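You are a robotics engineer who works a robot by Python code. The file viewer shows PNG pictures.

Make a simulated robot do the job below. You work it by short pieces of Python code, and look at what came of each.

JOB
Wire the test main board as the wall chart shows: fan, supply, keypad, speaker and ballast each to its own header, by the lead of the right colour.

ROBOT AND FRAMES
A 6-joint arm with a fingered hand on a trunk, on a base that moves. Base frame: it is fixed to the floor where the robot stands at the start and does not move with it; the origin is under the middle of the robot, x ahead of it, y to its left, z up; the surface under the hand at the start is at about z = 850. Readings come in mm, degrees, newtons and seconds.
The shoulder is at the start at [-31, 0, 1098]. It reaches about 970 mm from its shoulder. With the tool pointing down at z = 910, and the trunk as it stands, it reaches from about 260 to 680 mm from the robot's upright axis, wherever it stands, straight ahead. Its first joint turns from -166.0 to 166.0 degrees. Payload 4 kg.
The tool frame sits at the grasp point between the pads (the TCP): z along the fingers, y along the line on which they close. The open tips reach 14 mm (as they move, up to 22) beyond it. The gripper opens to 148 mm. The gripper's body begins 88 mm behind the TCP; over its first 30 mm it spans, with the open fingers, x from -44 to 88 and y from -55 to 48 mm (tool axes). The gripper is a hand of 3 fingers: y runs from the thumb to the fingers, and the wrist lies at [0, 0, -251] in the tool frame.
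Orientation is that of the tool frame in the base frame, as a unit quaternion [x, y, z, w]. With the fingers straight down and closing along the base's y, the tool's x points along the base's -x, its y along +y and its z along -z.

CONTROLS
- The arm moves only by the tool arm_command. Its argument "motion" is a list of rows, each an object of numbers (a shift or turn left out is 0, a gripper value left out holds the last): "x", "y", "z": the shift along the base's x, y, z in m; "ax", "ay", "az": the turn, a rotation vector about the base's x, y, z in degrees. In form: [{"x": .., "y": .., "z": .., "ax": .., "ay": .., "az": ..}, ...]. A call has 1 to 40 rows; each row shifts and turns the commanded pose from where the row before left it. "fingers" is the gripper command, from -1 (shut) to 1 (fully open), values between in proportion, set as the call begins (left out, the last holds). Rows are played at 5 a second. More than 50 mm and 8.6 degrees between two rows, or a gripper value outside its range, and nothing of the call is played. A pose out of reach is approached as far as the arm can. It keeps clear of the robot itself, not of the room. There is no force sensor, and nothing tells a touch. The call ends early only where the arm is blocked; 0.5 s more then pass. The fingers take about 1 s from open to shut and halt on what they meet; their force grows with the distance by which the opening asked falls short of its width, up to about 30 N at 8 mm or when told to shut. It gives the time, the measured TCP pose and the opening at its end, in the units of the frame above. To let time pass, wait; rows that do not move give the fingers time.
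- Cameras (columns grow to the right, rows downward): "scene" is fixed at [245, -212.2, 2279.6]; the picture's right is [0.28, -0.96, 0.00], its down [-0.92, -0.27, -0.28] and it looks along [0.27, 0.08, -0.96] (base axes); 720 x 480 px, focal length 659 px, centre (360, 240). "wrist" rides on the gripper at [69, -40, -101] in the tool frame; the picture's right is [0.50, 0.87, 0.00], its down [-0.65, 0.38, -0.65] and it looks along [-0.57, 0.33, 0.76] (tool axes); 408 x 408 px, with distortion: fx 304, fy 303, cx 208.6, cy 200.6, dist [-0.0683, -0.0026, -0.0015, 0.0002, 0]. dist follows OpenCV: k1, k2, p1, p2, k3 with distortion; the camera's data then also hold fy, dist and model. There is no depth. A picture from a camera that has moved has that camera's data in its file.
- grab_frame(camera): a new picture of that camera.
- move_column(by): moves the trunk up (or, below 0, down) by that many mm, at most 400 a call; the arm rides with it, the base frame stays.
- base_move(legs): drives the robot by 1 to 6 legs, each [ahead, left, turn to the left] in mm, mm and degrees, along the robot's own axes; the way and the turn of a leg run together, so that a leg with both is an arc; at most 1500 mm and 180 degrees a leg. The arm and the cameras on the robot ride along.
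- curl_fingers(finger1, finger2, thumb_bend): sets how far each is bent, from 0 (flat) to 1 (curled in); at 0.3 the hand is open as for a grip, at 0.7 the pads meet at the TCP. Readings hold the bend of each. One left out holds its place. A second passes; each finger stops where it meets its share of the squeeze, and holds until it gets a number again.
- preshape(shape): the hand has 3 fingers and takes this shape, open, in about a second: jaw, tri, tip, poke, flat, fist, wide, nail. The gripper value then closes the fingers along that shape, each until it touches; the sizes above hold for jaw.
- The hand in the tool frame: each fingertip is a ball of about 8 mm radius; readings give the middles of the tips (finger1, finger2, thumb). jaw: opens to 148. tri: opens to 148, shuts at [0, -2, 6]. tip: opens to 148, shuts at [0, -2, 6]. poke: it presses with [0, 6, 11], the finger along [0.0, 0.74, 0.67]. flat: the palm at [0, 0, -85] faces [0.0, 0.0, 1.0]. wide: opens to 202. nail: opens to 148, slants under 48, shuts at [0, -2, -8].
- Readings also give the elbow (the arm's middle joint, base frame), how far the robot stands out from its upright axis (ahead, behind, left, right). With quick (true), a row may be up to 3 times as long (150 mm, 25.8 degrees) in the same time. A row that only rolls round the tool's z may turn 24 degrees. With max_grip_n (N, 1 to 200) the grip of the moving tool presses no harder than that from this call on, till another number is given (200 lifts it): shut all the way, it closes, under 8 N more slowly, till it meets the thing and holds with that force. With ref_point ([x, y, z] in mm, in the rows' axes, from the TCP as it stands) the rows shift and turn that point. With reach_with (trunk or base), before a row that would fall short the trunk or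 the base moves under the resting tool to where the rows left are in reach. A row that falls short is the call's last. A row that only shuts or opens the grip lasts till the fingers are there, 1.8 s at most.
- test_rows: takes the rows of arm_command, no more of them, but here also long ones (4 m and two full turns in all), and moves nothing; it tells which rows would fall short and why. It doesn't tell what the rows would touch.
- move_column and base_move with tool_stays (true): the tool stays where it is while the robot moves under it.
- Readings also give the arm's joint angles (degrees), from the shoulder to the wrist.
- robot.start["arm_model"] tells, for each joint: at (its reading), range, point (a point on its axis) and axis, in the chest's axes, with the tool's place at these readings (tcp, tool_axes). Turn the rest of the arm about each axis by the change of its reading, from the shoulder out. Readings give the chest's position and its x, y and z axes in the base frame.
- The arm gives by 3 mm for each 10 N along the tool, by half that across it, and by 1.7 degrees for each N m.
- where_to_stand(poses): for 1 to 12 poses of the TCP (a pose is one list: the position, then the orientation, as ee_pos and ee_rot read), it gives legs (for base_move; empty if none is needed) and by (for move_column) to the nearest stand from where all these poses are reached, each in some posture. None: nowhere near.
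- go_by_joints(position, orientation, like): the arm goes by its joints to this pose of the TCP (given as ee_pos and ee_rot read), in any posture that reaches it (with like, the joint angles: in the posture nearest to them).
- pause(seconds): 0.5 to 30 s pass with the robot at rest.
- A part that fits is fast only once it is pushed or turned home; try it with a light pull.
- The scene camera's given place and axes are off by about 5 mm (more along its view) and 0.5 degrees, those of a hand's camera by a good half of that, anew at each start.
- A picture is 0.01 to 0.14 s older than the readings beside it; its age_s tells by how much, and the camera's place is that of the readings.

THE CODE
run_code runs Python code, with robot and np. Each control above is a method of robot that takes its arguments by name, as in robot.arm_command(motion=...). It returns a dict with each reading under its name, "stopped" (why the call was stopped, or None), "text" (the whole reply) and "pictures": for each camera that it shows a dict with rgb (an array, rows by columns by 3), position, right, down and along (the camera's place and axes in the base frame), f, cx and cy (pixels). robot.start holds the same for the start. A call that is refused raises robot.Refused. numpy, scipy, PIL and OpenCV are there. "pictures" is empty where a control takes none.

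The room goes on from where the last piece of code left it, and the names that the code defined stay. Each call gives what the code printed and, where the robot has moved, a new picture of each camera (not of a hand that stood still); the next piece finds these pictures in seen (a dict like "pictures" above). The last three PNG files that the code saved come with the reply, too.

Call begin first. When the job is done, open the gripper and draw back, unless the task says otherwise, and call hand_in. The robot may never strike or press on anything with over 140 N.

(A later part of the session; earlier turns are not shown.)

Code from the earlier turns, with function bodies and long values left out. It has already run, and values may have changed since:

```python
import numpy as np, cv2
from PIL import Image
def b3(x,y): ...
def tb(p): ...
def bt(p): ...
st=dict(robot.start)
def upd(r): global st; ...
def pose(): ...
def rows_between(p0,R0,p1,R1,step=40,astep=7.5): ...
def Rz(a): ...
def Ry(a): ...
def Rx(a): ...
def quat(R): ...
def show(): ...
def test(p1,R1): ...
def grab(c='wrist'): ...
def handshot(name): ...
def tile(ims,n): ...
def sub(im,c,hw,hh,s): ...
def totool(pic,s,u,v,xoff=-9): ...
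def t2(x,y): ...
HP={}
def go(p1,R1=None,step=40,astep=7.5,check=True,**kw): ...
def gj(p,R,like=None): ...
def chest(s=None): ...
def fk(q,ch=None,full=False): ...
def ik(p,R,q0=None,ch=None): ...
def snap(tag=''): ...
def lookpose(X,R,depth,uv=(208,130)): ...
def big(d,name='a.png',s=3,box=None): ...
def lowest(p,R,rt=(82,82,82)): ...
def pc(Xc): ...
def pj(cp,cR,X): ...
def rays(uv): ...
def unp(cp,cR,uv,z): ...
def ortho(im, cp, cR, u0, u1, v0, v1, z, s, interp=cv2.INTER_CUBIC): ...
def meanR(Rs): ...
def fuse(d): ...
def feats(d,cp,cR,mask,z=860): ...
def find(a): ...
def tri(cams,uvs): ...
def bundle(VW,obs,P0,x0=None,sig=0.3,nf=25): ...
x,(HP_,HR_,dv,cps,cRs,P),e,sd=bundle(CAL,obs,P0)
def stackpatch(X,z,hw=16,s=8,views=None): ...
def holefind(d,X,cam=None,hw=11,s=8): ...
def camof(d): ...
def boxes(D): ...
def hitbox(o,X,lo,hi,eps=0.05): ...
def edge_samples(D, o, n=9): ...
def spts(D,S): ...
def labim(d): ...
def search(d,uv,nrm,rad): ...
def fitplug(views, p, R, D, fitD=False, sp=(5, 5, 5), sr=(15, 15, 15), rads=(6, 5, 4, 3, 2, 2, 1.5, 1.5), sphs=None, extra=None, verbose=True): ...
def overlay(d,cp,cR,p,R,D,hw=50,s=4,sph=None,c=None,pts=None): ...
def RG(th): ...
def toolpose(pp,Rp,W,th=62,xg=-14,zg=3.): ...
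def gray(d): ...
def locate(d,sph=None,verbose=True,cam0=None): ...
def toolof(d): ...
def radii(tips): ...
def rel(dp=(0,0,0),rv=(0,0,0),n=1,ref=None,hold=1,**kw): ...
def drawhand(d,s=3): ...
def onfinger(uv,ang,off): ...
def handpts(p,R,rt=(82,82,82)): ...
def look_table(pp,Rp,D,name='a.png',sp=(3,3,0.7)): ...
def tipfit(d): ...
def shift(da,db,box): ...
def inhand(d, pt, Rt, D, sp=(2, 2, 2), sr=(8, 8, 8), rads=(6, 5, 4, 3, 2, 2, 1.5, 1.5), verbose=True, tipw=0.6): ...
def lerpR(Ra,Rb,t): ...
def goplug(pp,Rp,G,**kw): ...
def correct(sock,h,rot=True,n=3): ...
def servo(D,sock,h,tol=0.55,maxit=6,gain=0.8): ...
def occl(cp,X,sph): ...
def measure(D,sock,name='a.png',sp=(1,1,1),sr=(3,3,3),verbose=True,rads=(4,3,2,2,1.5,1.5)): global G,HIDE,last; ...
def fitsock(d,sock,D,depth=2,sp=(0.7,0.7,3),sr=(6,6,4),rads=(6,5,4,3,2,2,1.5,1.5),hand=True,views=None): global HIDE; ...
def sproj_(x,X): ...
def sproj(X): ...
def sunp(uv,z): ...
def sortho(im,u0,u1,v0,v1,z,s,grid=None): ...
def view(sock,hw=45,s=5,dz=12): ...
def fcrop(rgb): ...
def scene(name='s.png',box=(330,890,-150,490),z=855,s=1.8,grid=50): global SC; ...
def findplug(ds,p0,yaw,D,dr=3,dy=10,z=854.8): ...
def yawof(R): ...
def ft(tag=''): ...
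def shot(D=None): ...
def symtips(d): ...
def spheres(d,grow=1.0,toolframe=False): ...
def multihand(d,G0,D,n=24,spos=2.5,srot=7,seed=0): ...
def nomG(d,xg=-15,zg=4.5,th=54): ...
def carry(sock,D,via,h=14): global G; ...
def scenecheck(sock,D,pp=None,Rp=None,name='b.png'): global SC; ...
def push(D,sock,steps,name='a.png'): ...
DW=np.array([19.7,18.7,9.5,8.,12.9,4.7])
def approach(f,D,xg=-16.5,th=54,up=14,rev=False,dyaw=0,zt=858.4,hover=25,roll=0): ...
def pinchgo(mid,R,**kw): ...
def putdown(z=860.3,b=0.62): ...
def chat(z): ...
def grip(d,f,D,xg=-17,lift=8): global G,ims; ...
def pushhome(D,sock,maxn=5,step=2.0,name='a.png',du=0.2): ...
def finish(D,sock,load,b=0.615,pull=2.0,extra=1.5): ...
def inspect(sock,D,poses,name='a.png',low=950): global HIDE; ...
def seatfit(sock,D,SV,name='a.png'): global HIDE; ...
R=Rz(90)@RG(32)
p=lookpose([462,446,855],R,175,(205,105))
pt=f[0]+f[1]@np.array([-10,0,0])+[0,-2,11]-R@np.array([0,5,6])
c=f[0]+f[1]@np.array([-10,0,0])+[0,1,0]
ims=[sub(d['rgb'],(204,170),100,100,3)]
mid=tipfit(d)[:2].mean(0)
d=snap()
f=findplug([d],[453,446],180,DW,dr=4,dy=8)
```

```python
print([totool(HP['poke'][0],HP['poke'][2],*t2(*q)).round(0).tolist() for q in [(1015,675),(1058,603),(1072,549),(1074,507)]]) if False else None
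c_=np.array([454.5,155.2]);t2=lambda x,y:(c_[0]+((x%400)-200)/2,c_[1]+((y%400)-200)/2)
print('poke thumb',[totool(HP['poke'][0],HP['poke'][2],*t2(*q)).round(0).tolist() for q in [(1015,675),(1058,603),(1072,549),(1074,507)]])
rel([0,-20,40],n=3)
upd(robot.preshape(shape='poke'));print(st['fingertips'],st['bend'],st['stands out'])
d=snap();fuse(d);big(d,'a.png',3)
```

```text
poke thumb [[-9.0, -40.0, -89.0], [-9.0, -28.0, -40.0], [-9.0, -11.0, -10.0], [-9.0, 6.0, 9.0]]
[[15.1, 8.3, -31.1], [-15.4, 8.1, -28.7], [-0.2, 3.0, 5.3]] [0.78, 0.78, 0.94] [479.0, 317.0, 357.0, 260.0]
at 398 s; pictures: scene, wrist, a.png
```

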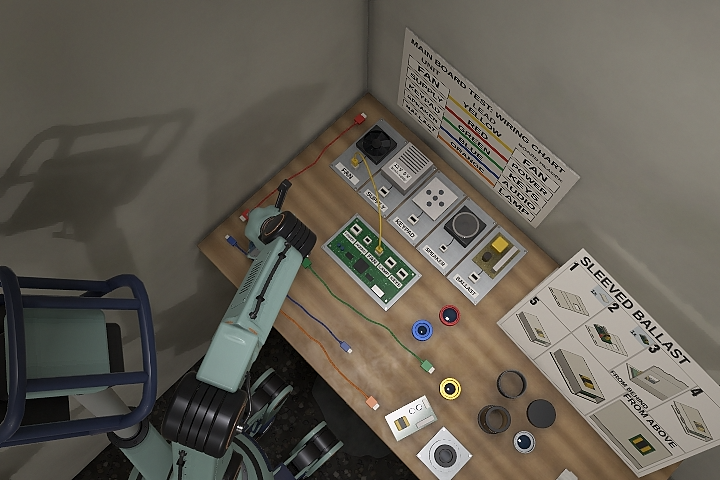

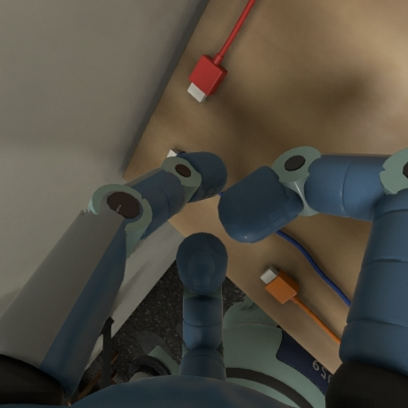

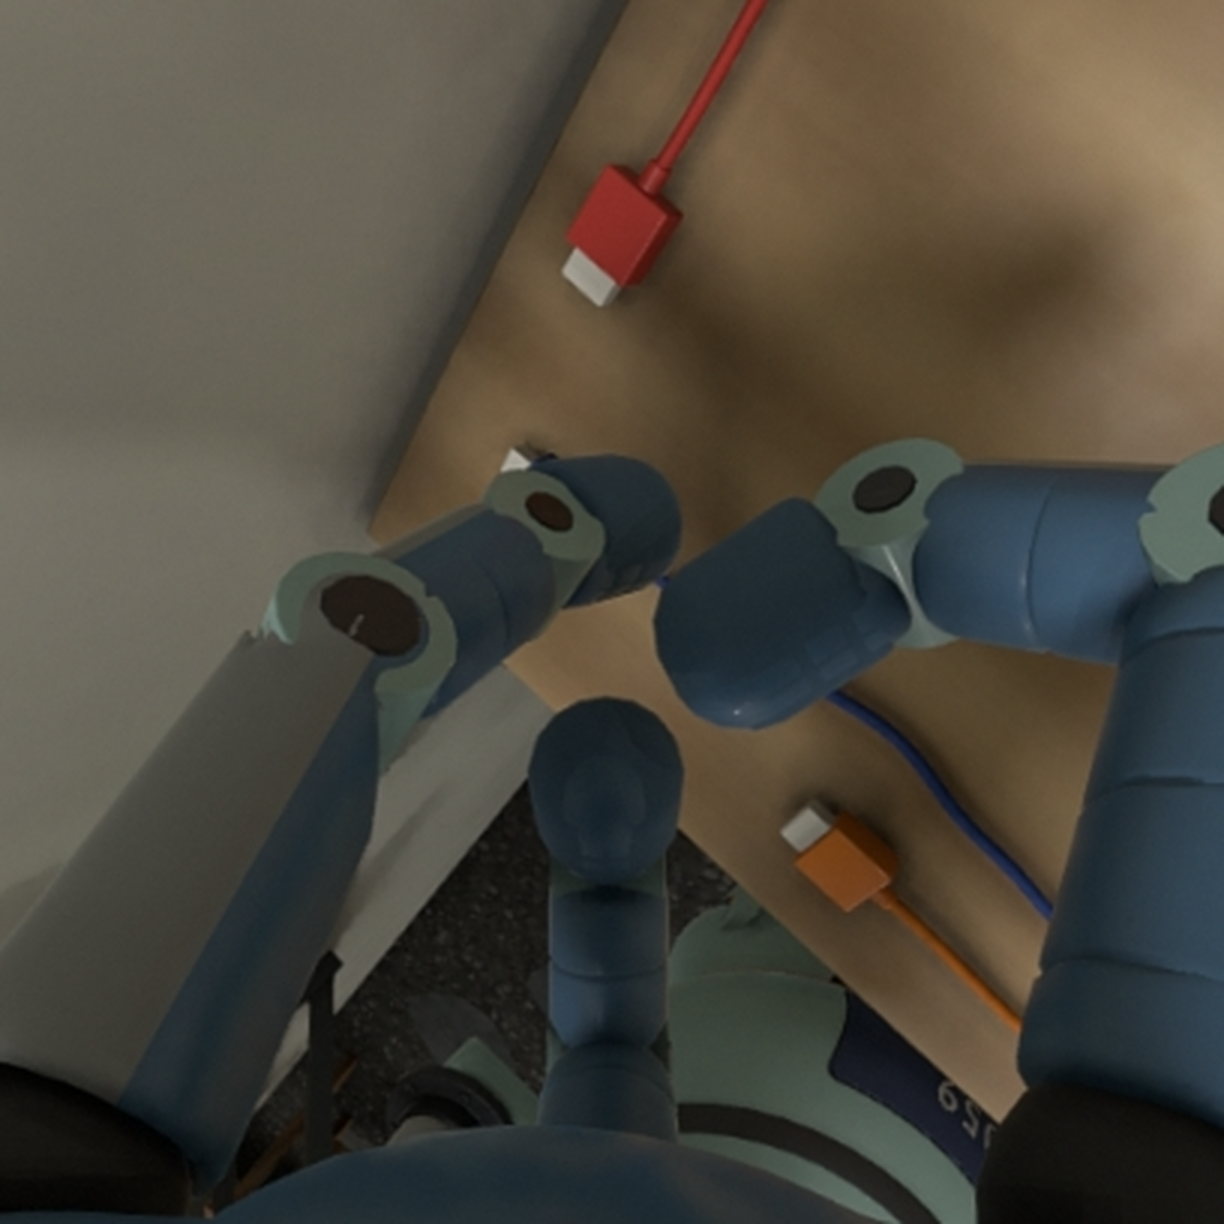

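```python
R=Rz(90)@RG(37);tt=np.array([0,3,5.3]);c=f[0]+f[1]@np.array([-12,0,0])
go(np.array([c[0],455,890])-R@tt,R,step=15);print(st['stands out'])
def tpos():
    d=snap();fuse(d);p,R_=toolof(d);return d,p+R_@tt
d,q=tpos();rel(np.array([c[0],469.0,875])-q,n=3,hold=2);d,q=tpos();print(q,st['stands out'],st['fingertips'][2]);ims=[sub(d['rgb'],(204,170),100,100,3)]
rel(np.array([c[0],469.0,858.8])-q,n=5,hold=2);d,q=tpos();print(q,st['stands out'],st['fingertips'][2]);ims.append(sub(d['rgb'],(204,170),100,100,3))
rel([0,-25,0],n=6,hold=2);d,q=tpos();print(q,st['fingertips'][2]);ims.append(sub(d['rgb'],(204,170),100,100,3))
Image.fromarray(tile(ims,3)).save('a.png')
```

```text
[489.0, 317.0, 386.0, 260.0]
[465.7 469.1 874.9] [490.0, 317.0, 399.0, 260.0] [-0.1, 2.4, 5.0]
[465.5 467.1 860.1] [489.0, 317.0, 399.0, 260.0] [-0.6, -0.8, 5.6]
[464.2 445.7 858.7] [0.1, -0.2, 6.3]
at 404 s; pictures: scene, wrist, a.png
```

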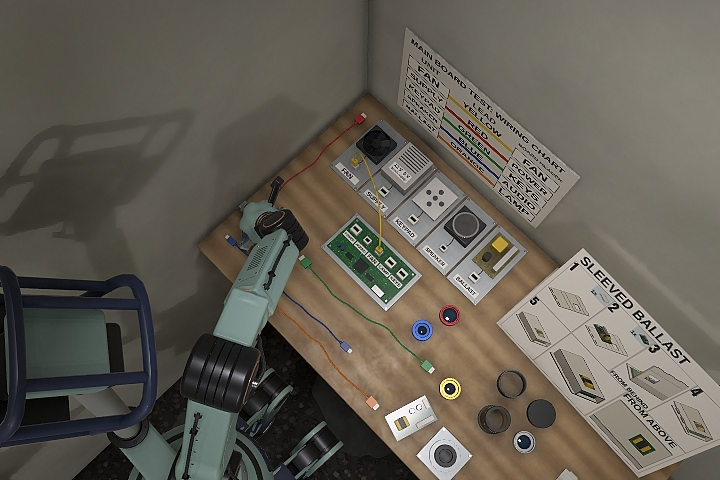

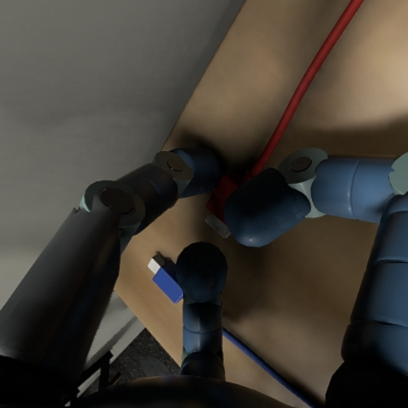

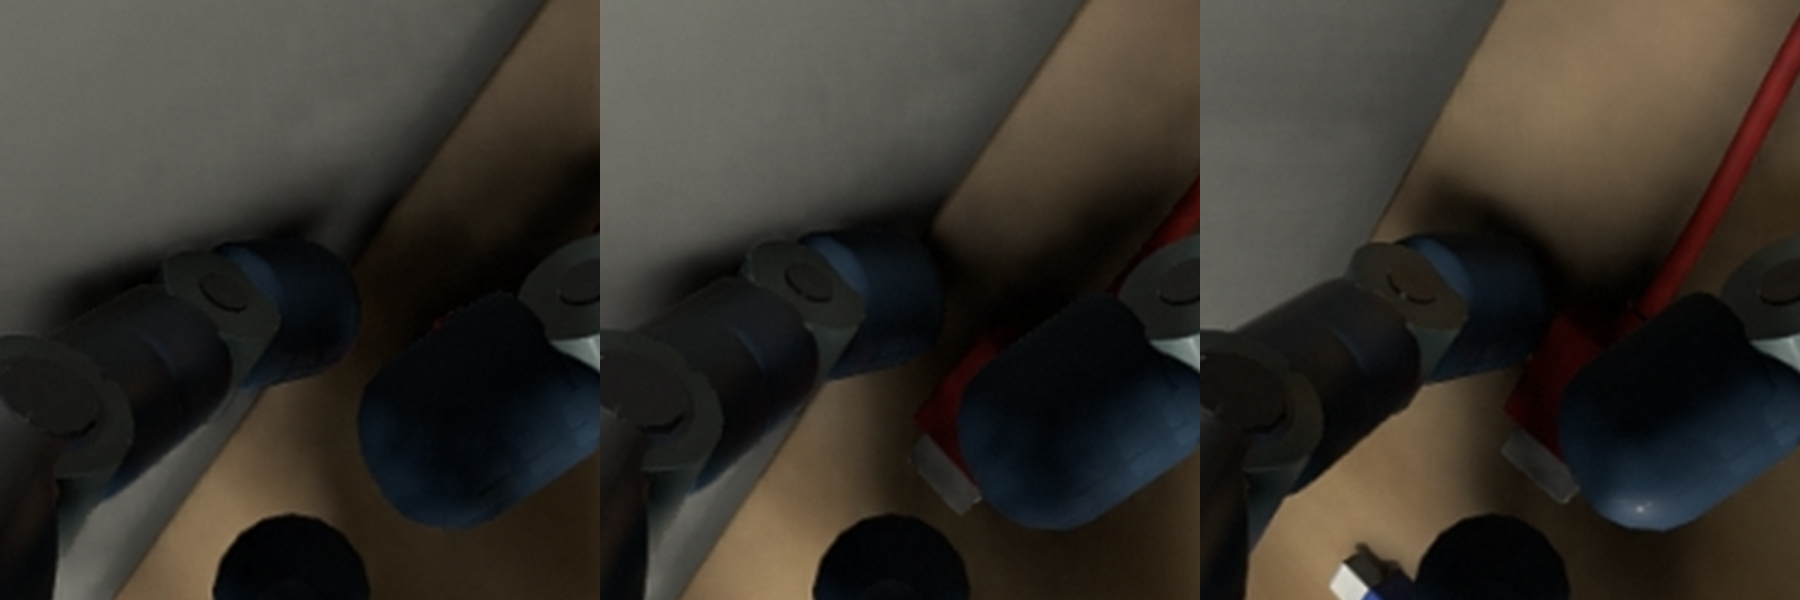

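```python
rel([0,0,1.5]);ims=[]
for i in range(3):
    rel([1,-19,0],n=5,hold=2);d,q=tpos();print(q,st['fingertips'][2]);ims.append(sub(d['rgb'],(204,170),100,100,3))
rel([0,4,0]);rel([0,0,40],n=4)
upd(robot.preshape(shape='jaw')) if False else None
Image.fromarray(tile(ims,3)).save('a.png')
```

```text
[466.8 425.5 861. ] [0.1, -0.2, 6.3]
[465.9 406.4 861.4] [0.1, -0.2, 6.3]
[466.9 387.9 861. ] [0.1, -0.2, 6.3]
at 411 s; pictures: scene, wrist, a.png
```

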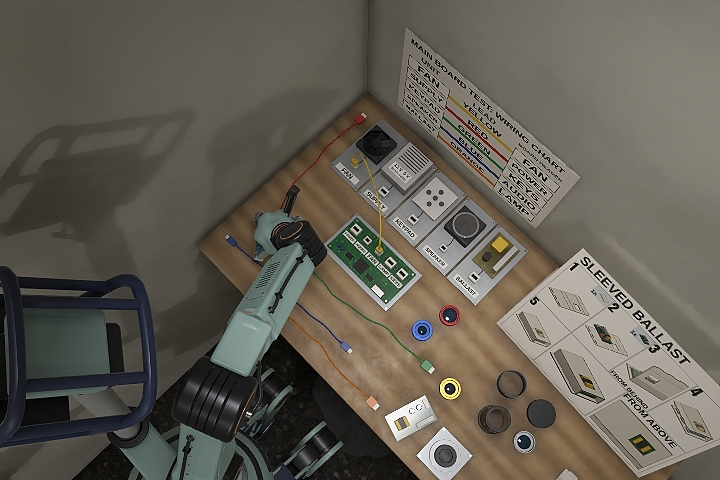

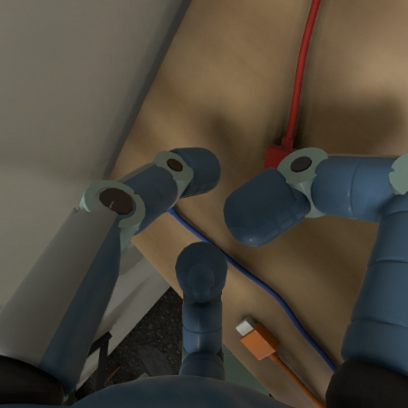

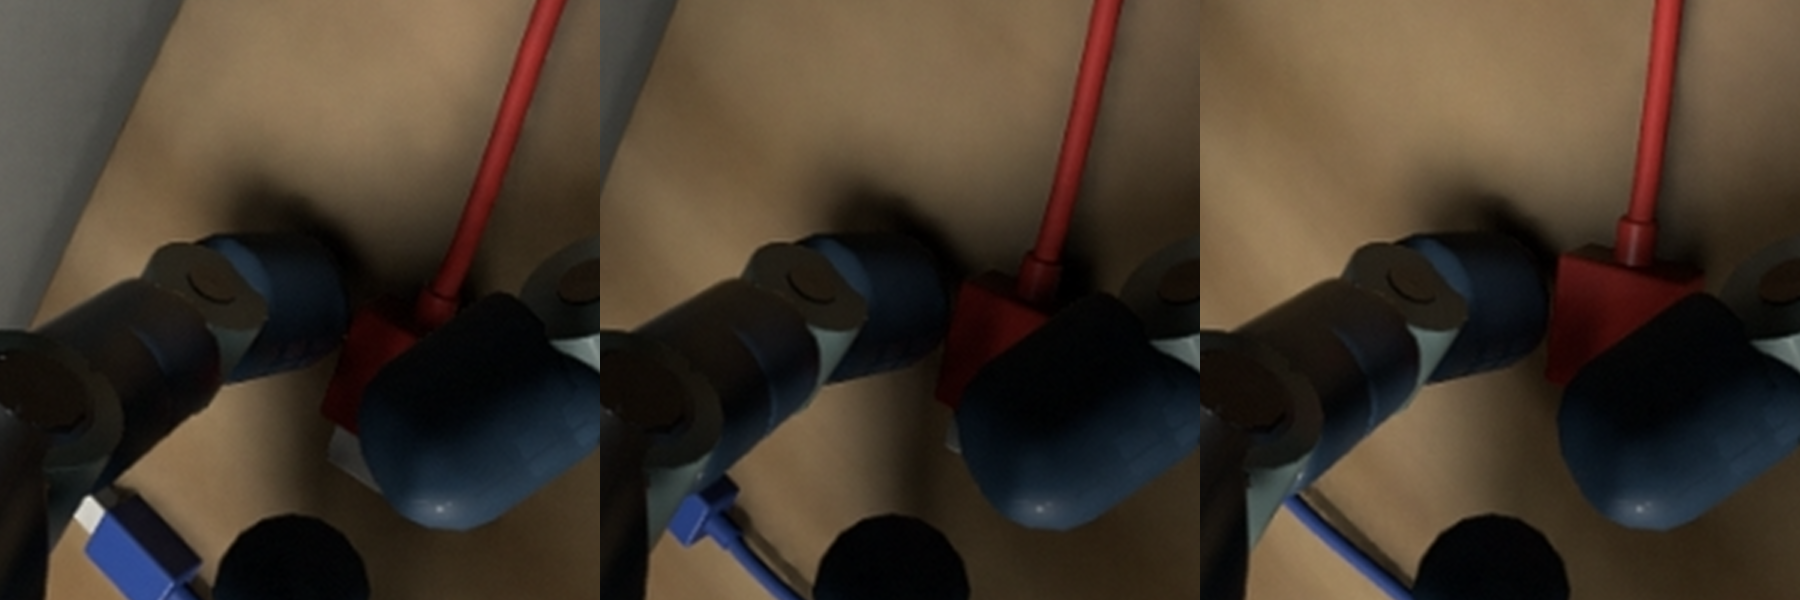

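```python
go([465,330,950],Rz(150)@RG(10))
upd(robot.preshape(shape='jaw'));upd(robot.arm_command(motion=[{}]*4,fingers=-0.565))
R=Rz(-152)@RG(10);p=lookpose([470,378,855],R,175,(205,110));print(p,np.round(lowest(p,R,(24,24,24))),ik(p,R))
go(p,R);show();d=snap();fuse(d)
f=findplug([d],[463,373],-152,DW,dr=5,dy=10)
Image.fromarray(overlay(d,*camof(d),f[0],f[1],DW,70,6)).save('a.png')
pt=f[0]+f[1]@np.array([-14,0,4])-Rz(yawof(f[1]))@RG(14)@np.array([0,12,6]);print(np.round(lowest(pt,Rz(yawof(f[1]))@RG(14),(24,24,24))))
```

```text
[485.3 383.1 918.1] [902. 469. 589.] (array([-37.1,  22.5,   0. ,  74.4,  -6.1,  82.8,  10.4]), np.float64(4.603862859407928e-12))
pos [484.8 383.4 916.7] x [-0.479, 0.878, -0.001] y [0.864, 0.471, -0.18] z [-0.158, -0.087, -0.984] w 31.9 bend [0.61, 0.61, 0.61]
  q [-37.2, 23.0, 0.0, 73.8, -6.3, 83.4, 9.9] out [513.0, 317.0, 378.0, 260.0] elbow [ 255.7  194.9 1228. ]
found [466.9 370.8 855. ] [-150.1   -0.1   -0.4] score 78
[851. 468. 588.]
at 419 s; pictures: scene, wrist, a.png
```

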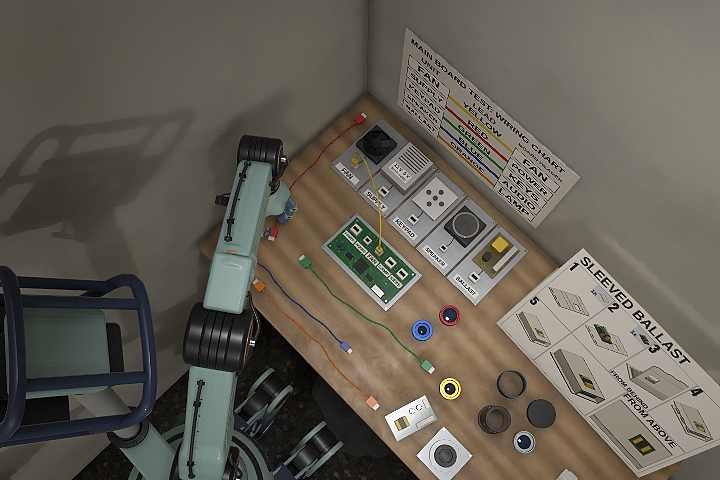

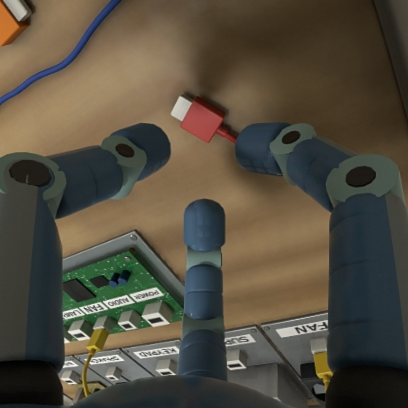

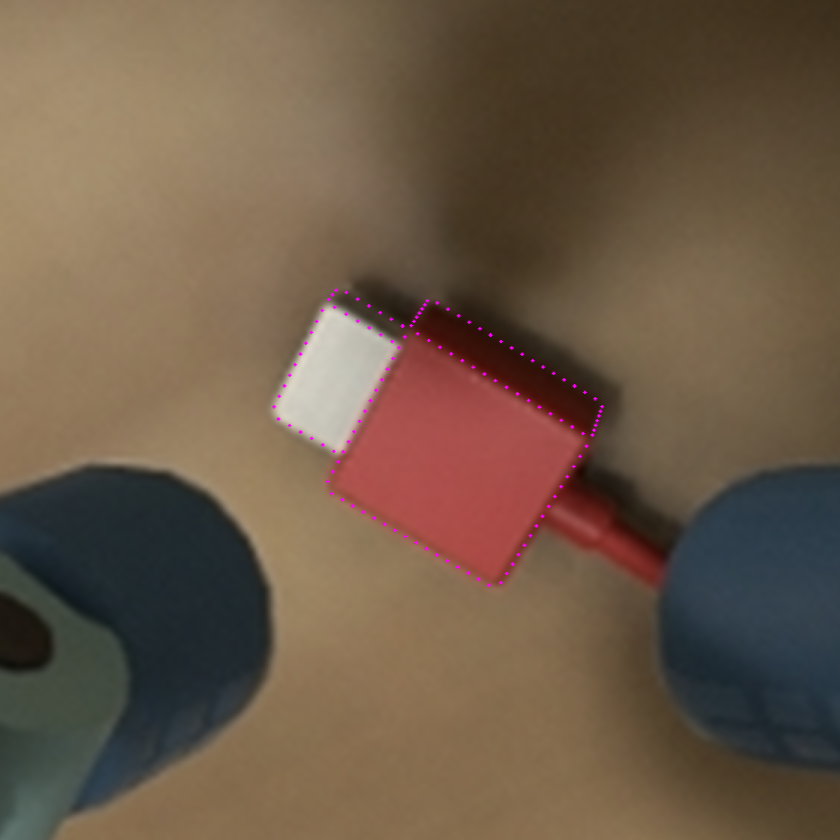

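```python
d,f=approach(f,DW,xg=-14,th=14,up=16,hover=15)
p,R=toolof(d);G=(R.T@(f[0]-p),R.T@f[1])
rel([0,0,-1.2],hold=2)
upd(robot.curl_fingers(finger1=0.675,finger2=0.675));ft()
rel([0,0,14],n=4,hold=2);ft();d=snap();fuse(d);g=multihand(d,G,DW,12);G=g[:2]
Image.fromarray(overlay(d,HP_,HR_,g[0],g[1],DW,60,5,spheres(d,0,True))).save('b.png');print(st['stands out'])
for mid,h in (([380,355,930],-170),([255,340,935],-170),([300,170,935],-135),([380,60,920],-115),([445,35,880],-105)):
    R=Rz(h)@RG(14);print(ik(np.array(mid)+[0,0,10],R))
```

```text
fit: n 77 score 65.5 med 0.16 sd [0.19, 0.26, 0.55, 0.86, 0.85, 0.63]
plug [467.  371.3 855. ] -149.7 tips [[-15.6, -20.8, 21.9], [-15.1, 21.1, 21.7]] z 876.9 move [ -1.2  -0.5 -14.5]
fit: n 84 score 72.7 med 0.13 sd [0.2, 0.24, 0.48, 0.76, 0.79, 0.56]
plug [466.8 371.6 855. ] -149.8 tips [[-14.1, -22.0, 7.8], [-13.7, 19.9, 7.6]] z 862.7 move [ 0.6 -0.9 -4.3]
fit: n 83 score 71.3 med 0.12 sd [0.2, 0.25, 0.48, 0.75, 0.78, 0.56]
plug [467.2 370.7 855.4] -149.8 tips [[-14.5, -21.9, 4.9], [-14.0, 20.0, 4.4]] z 860.2 move [ 0.3 -0.9 -1.8]
 tips [[15.2, 9.7, 7.2], [-16.0, 8.0, 7.9]] sep 31.3 [0.64, 0.64, 0.61] z 869.5
 tips [[16.2, 7.5, 10.5], [-15.3, 9.2, 10.4]] sep 31.5 [0.63, 0.62, 0.61] z 880.4
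fit: n 72 score 63.6 med 0.09 sd [0.39, 0.19, 0.63, 1.13, 1.52, 0.76]
in hand: tips [[-13.6, -15.7, 5.4], [-13.4, 15.8, 8.1], [16.7, -2.2, 18.1]] theta 13.3 x_t [-0.059, -0.994, -0.094]
[514.0, 317.0, 376.0, 260.0]
(array([-39.9,   8. ,   0. ,  94.7,  -1.2,  79.6,  30.5]), np.float64(2.113705917504511e-13))
(array([-51.5,  -6.1,   0. , 114.4,  -0.7,  74.2,  42. ]), np.float64(1.6248815008099326e-13))
(array([-28.1, -17. ,   0. , 123.1, -10.2,  76.4, -13.1]), np.float64(1.7114309659861772e-12))
(array([ -5.5, -11.6,   0. , 118.7, -14.3,  68.1, -53.2]), np.float64(1.7223518453752092e-12))
(array([ -1.2,  -1.3,   0. , 113. , -15.8,  60.4, -65.3]), np.float64(3.2066057512803866e-13))
at 426 s; pictures: scene, wrist, a.png, b.png
```

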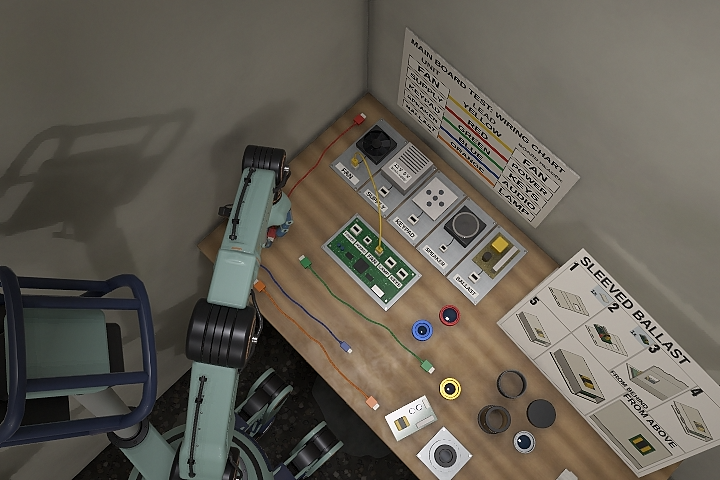

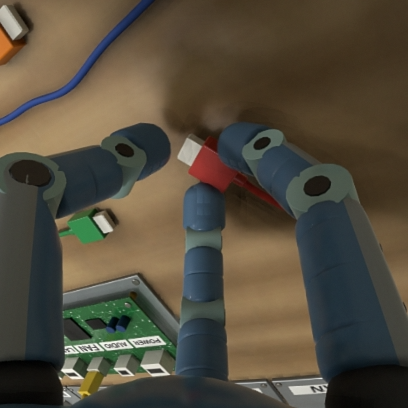

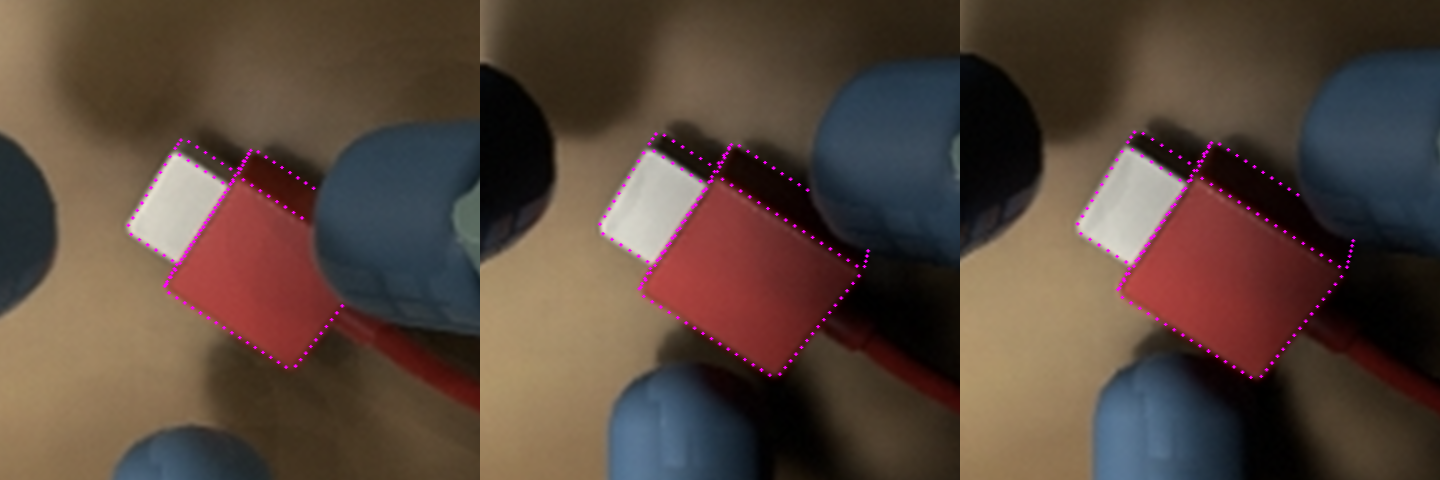

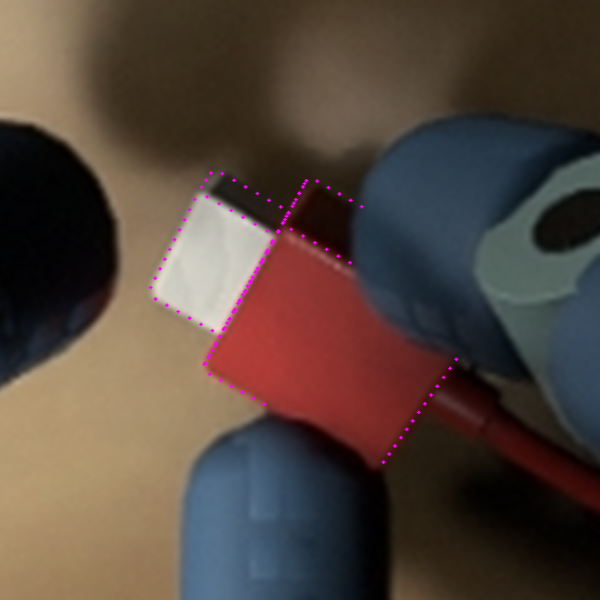

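```python
def chk(D):
    global G
    d=snap();fuse(d);g=inhand(d,*G,D);G=g[:2];ft();return g
pinchgo([465,372,915],Rz(-155)@RG(14),step=12)
pinchgo([375,350,925],Rz(-165)@RG(14),step=12);chk(DW);print(st['stands out'])
scene('a.png')
```

```text
fit: n 75 score 60.9 med 0.19 sd [0.41, 0.2, 0.69, 1.14, 1.89, 0.79]
in hand: tips [[-13.4, -15.7, 5.9], [-13.7, 15.8, 7.6], [16.5, -1.3, 18.4]] theta 13.8 x_t [-0.044, -0.997, -0.062]
 tips [[16.2, 7.5, 10.5], [-15.3, 9.2, 10.4]] sep 31.5 [0.63, 0.63, 0.61] z 938.6
[418.0, 317.0, 357.0, 260.0]
at 430 s; pictures: scene, wrist, a.png
```

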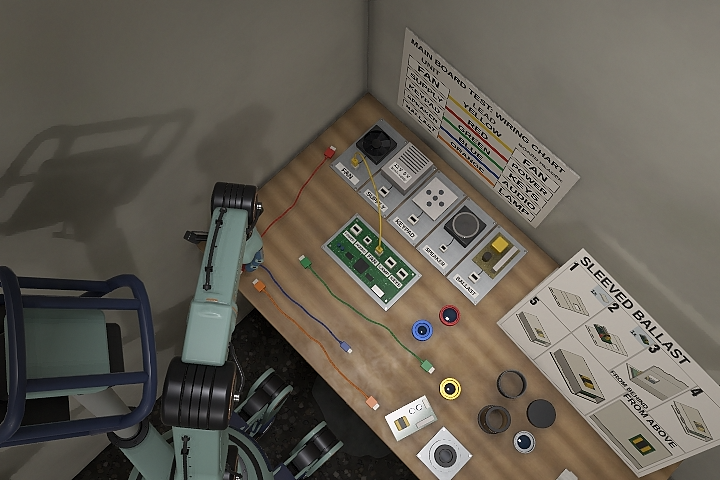

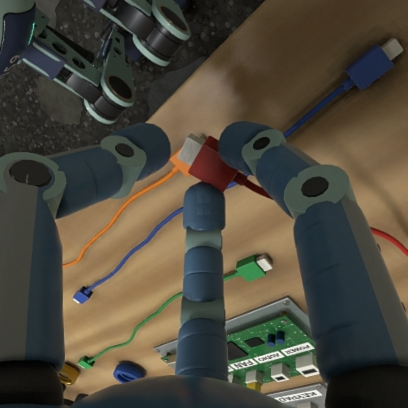

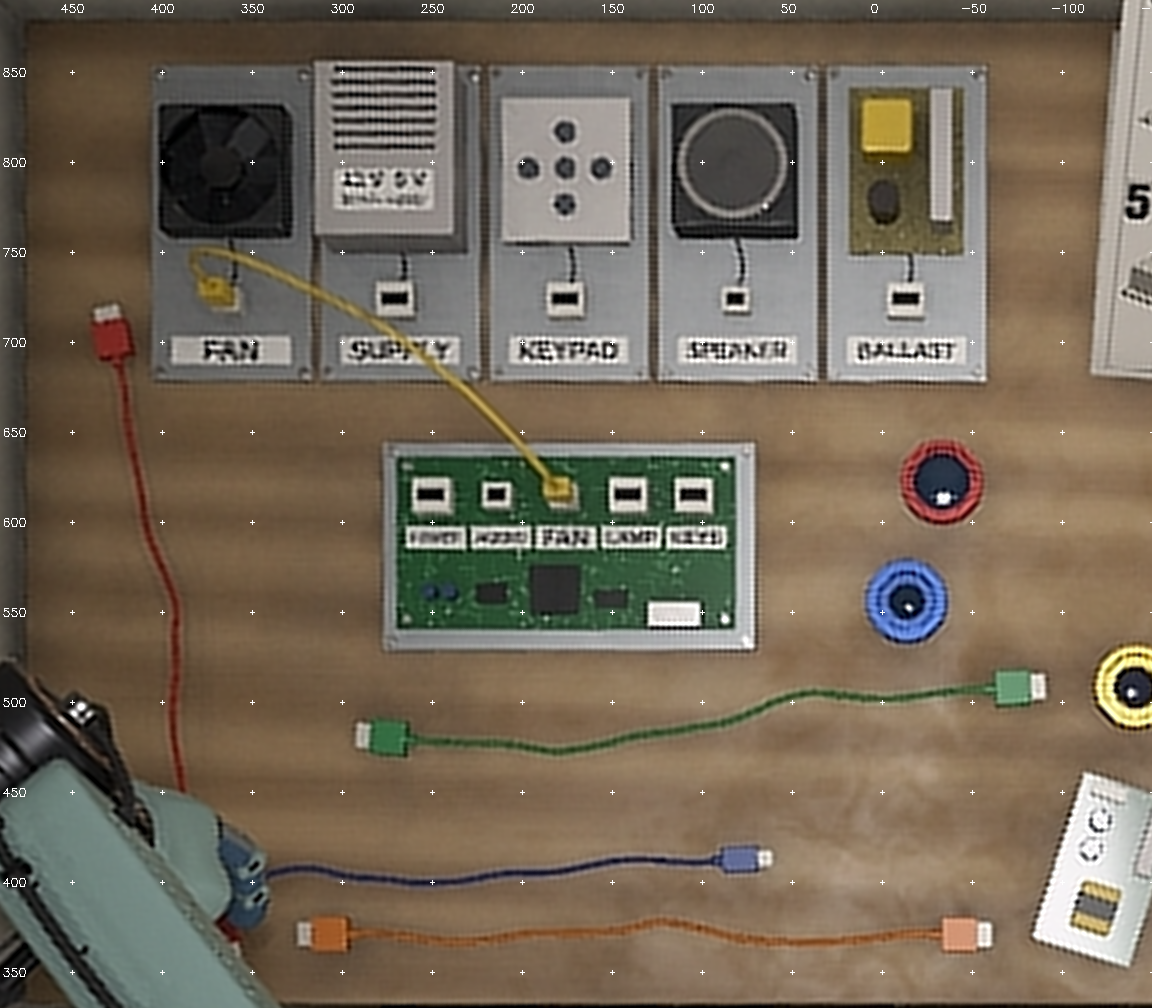

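```python
pinchgo([225,335,930],Rz(-168)@RG(14),step=14);chk(DW);print(st['stands out'],st['joint angles'])
pinchgo([285,200,940],Rz(-145)@RG(14),step=14);chk(DW)
scene('a.png',box=(200,890,-150,490),s=1.5)
```

```text
fit: n 77 score 65.0 med 0.16 sd [0.39, 0.2, 0.68, 1.18, 3.01, 0.93]
in hand: tips [[-13.5, -15.4, 5.2], [-13.8, 16.0, 7.3], [16.4, -1.3, 18.0]] theta 14.0 x_t [-0.044, -0.996, -0.076]
 tips [[16.2, 7.5, 10.5], [-15.3, 9.2, 10.4]] sep 31.5 [0.63, 0.63, 0.61] z 940.5
[268.0, 317.0, 357.0, 260.0] [-55.9, -9.3, 0.0, 119.4, -1.0, 73.0, 44.7]
fit: n 80 score 67.6 med 0.18 sd [0.38, 0.19, 0.65, 1.09, 2.2, 0.77]
in hand: tips [[-13.6, -15.4, 5.7], [-13.8, 16.1, 7.2], [16.5, -1.1, 18.2]] theta 13.7 x_t [-0.047, -0.997, -0.058]
 tips [[16.2, 7.5, 10.5], [-15.3, 9.2, 10.4]] sep 31.5 [0.63, 0.63, 0.61] z 952.2
at 435 s; pictures: scene, wrist, a.png
```

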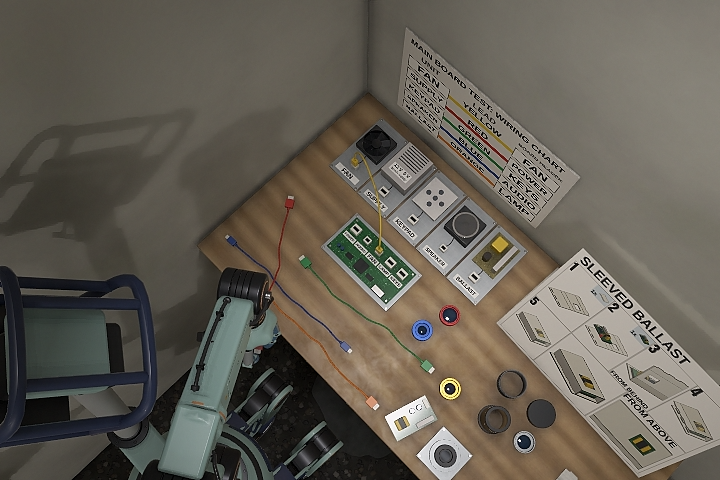

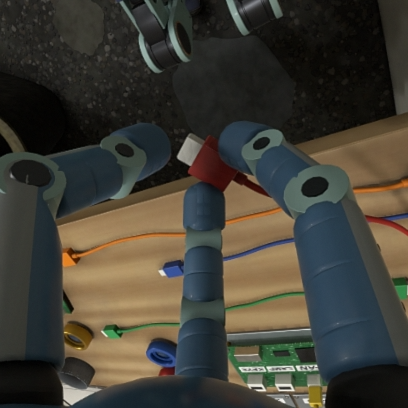

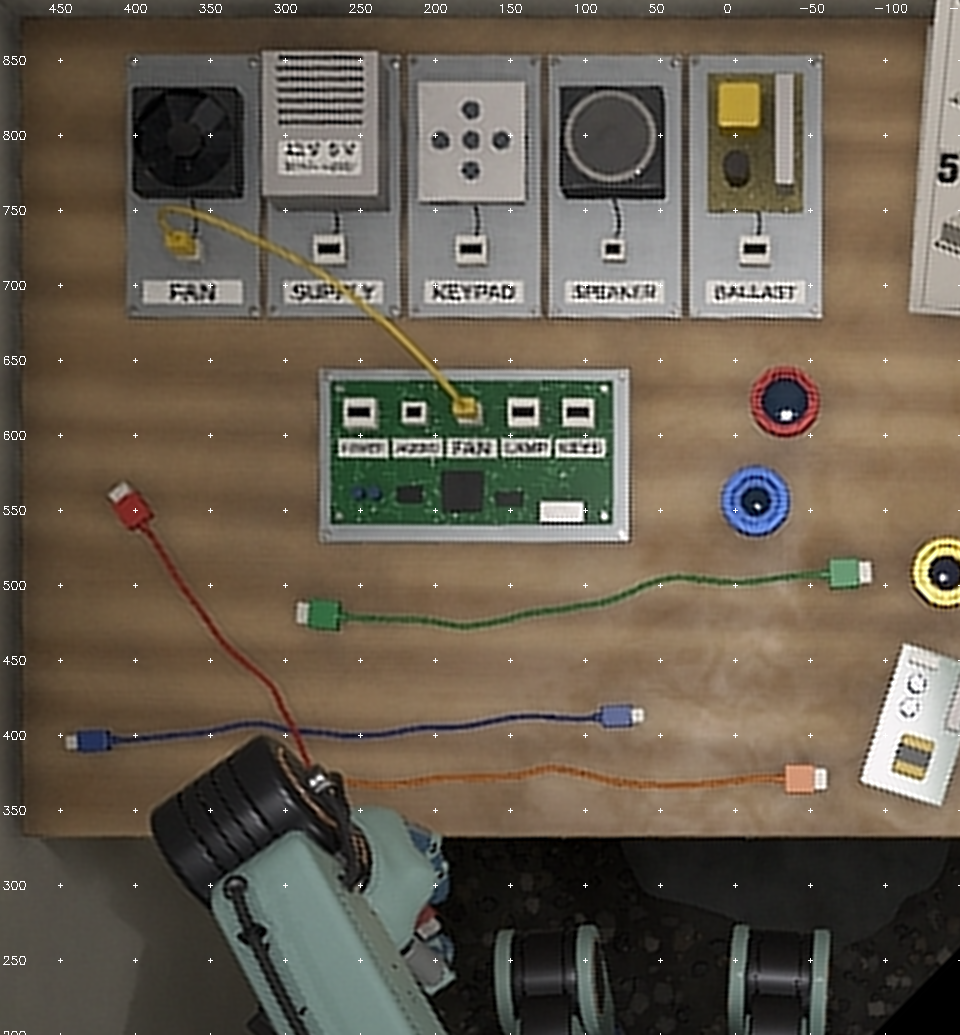

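```python
pinchgo([370,95,945],Rz(-122)@RG(14),step=14)
pinchgo([450,50,930],Rz(-100)@RG(14),step=14)
pinchgo([452,52,880],Rz(-100)@RG(14),step=12);chk(DW)
putdown(861,0.605)
go([430,30,1000],Rz(-130)@RG(10));scene('a.png')
```

```text
fit: n 74 score 63.8 med 0.11 sd [0.41, 0.2, 0.7, 1.1, 2.4, 0.81]
in hand: tips [[-13.7, -15.6, 5.9], [-13.5, 15.9, 8.3], [16.6, -2.0, 18.5]] theta 13.4 x_t [-0.059, -0.995, -0.084]
 tips [[16.2, 7.5, 10.5], [-15.3, 9.2, 10.4]] sep 31.5 [0.63, 0.63, 0.61] z 892.5
open tips [[23.2, 12.4, 7.2], [-21.6, 13.2, 7.2]] sep 44.8 [0.6, 0.6, 0.61] z 873.2
at 446 s; pictures: scene, wrist, a.png
```

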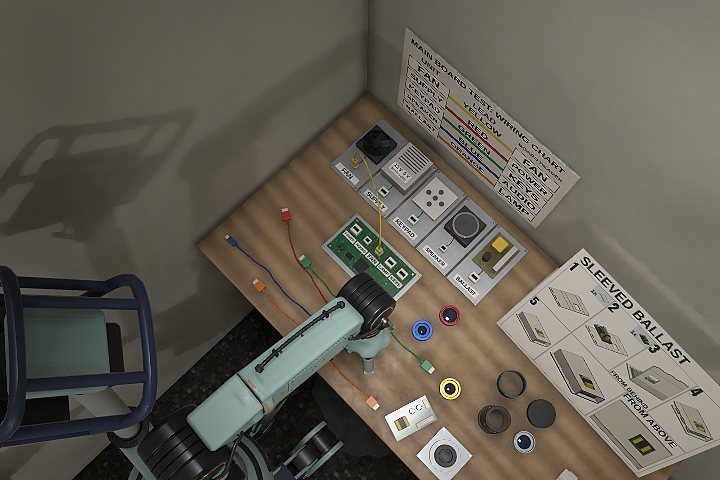

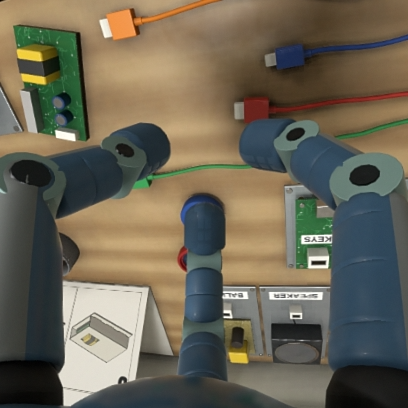

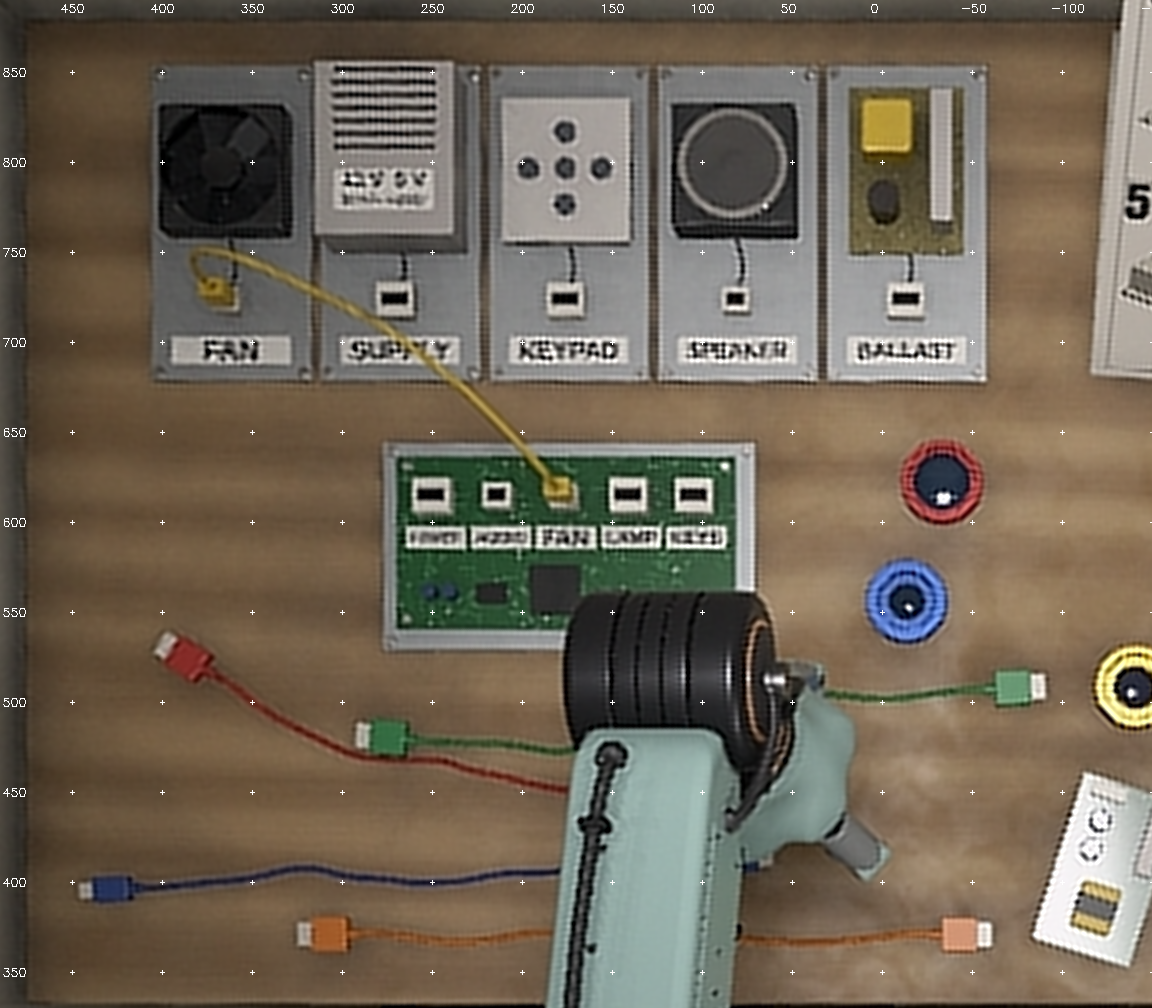

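```python
def lookat(p0,yaw,D,th=40,dep=175,uv=(205,110),dz=10,name='b.png',dr=4,dy=10):
    R=Rz(yaw)@RG(th);p=lookpose([p0[0],p0[1],855]-Rz(yaw)[:,0]*5,R,dep,uv)+[0,0,dz]
    print('look',p,np.round(lowest(p,R,(24,24,24))),ik(p,R))
    go(p,R);d=snap();fuse(d);f=findplug([d],p0,yaw,D,dr=dr,dy=dy)
    Image.fromarray(overlay(d,*camof(d),f[0],f[1],D,70,5)).save(name)
    pt,Rt=toolpose(f[0],Rz(yawof(f[1])),D[1],54,-17);print('grasp',pt,np.round(lowest(pt,Rt,(24,24,24))),ik(pt,Rt))
    return d,f
go([470,250,1000],Rz(170)@RG(5));go([490,320,960],Rz(90)@RG(25));show()
d,f=lookat([530,394],60,DW)
```

```text
pos [492.4 321.1 958.1] x [1.0, -0.003, -0.003] y [-0.003, -0.907, -0.421] z [-0.001, 0.421, -0.907] w 28.9 bend [0.6, 0.6, 0.61]
  q [-18.5, 3.5, 0.0, 97.8, 22.7, 60.7, 97.8] out [516.0, 317.0, 357.0, 260.0] elbow [ 179.5  107.  1288.7]
look [502.5 351.8 911.7] [891. 379. 564.] (array([-20.7,  -0.6,   0. , 118.8,  50.4,  27. ,  97.9]), np.float64(6.051376929186058e-13))
found [528.9 394.6 854.5] [58.2 -0.7  0.9] score 85
grasp [520.5 381.  869.1] [848. 405. 568.] (array([-19.5,   7.7,   0. , 125.3, 108.6,  29.4,  39.8]), np.float64(1.8812527548914912e-13))
at 452 s; pictures: scene, wrist, b.png
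```

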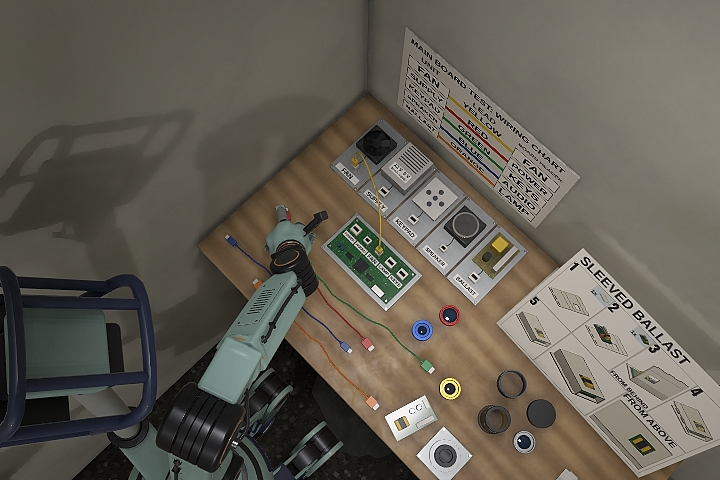

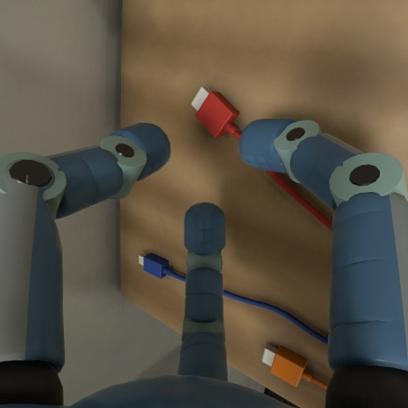

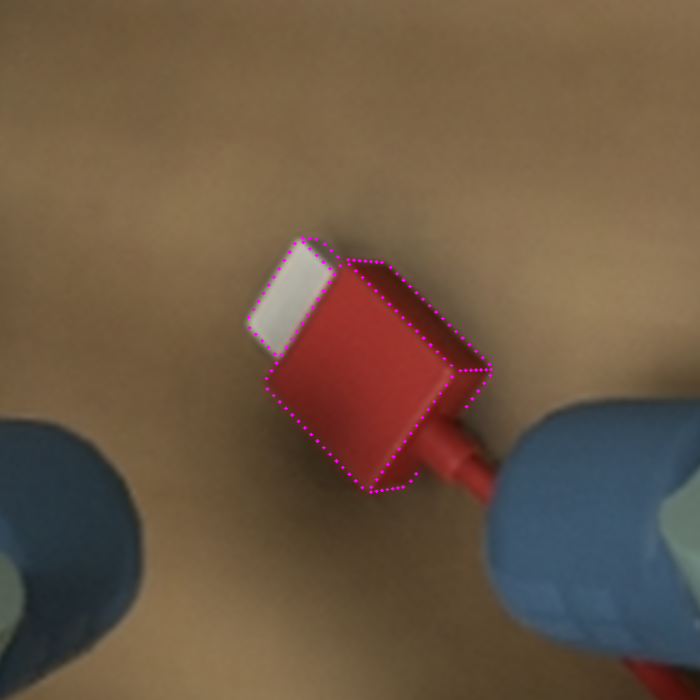

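```python
d,f=approach(f,DW,xg=-17,th=54);show()
Image.open('a.png').save('c.png')
g=grip(d,f,DW)
```

```text
fit: n 63 score 53.3 med 0.16 sd [0.19, 0.5, 0.56, 0.75, 0.87, 0.8]
plug [528.5 394.2 854.5] 58.4 tips [[-15.4, -20.3, 17.2], [-15.8, 21.4, 17.7]] z 871.8 move [-0.2 -1.3 -9.4]
fit: n 83 score 71.1 med 0.16 sd [0.15, 0.43, 0.45, 0.67, 0.72, 0.65]
plug [528.5 395.5 854.7] 57.9 tips [[-16.8, -22.7, 9.3], [-17.6, 19.0, 9.7]] z 864.0 move [-1.4  1.3 -5.6]
fit: n 82 score 69.4 med 0.17 sd [0.15, 0.44, 0.44, 0.63, 0.68, 0.66]
plug [528.5 395.  854.5] 57.9 tips [[-15.1, -20.2, 4.6], [-15.8, 21.5, 4.3]] z 858.7 move [-0.3 -1.6 -0.3]
pos [520.9 383.1 871.6] x [0.851, -0.525, -0.001] y [-0.309, -0.5, -0.809] z [0.424, 0.689, -0.588] w 31.6 bend [0.62, 0.62, 0.61]
  q [-19.8, 7.7, 0.0, 124.8, 107.9, 29.1, 40.8] out [497.0, 317.0, 357.0, 260.0] elbow [ 204.   113.1 1275. ]
down tips [[20.8, 10.3, 4.8], [-20.7, 11.7, 4.9]] sep 41.5 [0.62, 0.62, 0.61] z 871.7
touch tips [[15.3, 7.5, 6.8], [-16.2, 6.7, 8.4]] sep 31.6 [0.65, 0.64, 0.61] z 869.1
down tips [[15.3, 6.6, 7.8], [-15.5, 7.6, 7.6]] sep 30.8 [0.65, 0.64, 0.61] z 868.6
squeeze tips [[15.3, 4.4, 9.1], [-15.2, 4.5, 9.4]] sep 30.5 [0.65, 0.65, 0.61] z 867.1
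up tips [[15.0, 5.3, 10.2], [-14.9, 4.9, 10.0]] sep 29.9 [0.64, 0.64, 0.61] z 875.4
again tips [[15.2, 5.3, 8.8], [-15.5, 5.3, 8.8]] sep 30.7 [0.65, 0.65, 0.61] z 875.3
fit: n 50 score 39.6 med 0.11 sd [0.46, 0.22, 0.72, 1.02, 1.58, 1.18]
in hand: tips [[-16.3, -15.4, 5.5], [-15.3, 15.3, 4.7], [-0.2, -0.9, 30.1]] theta 52.4 x_t [-0.034, -0.999, 0.025]
at 463 s; pictures: scene, wrist, c.png, a.png
```

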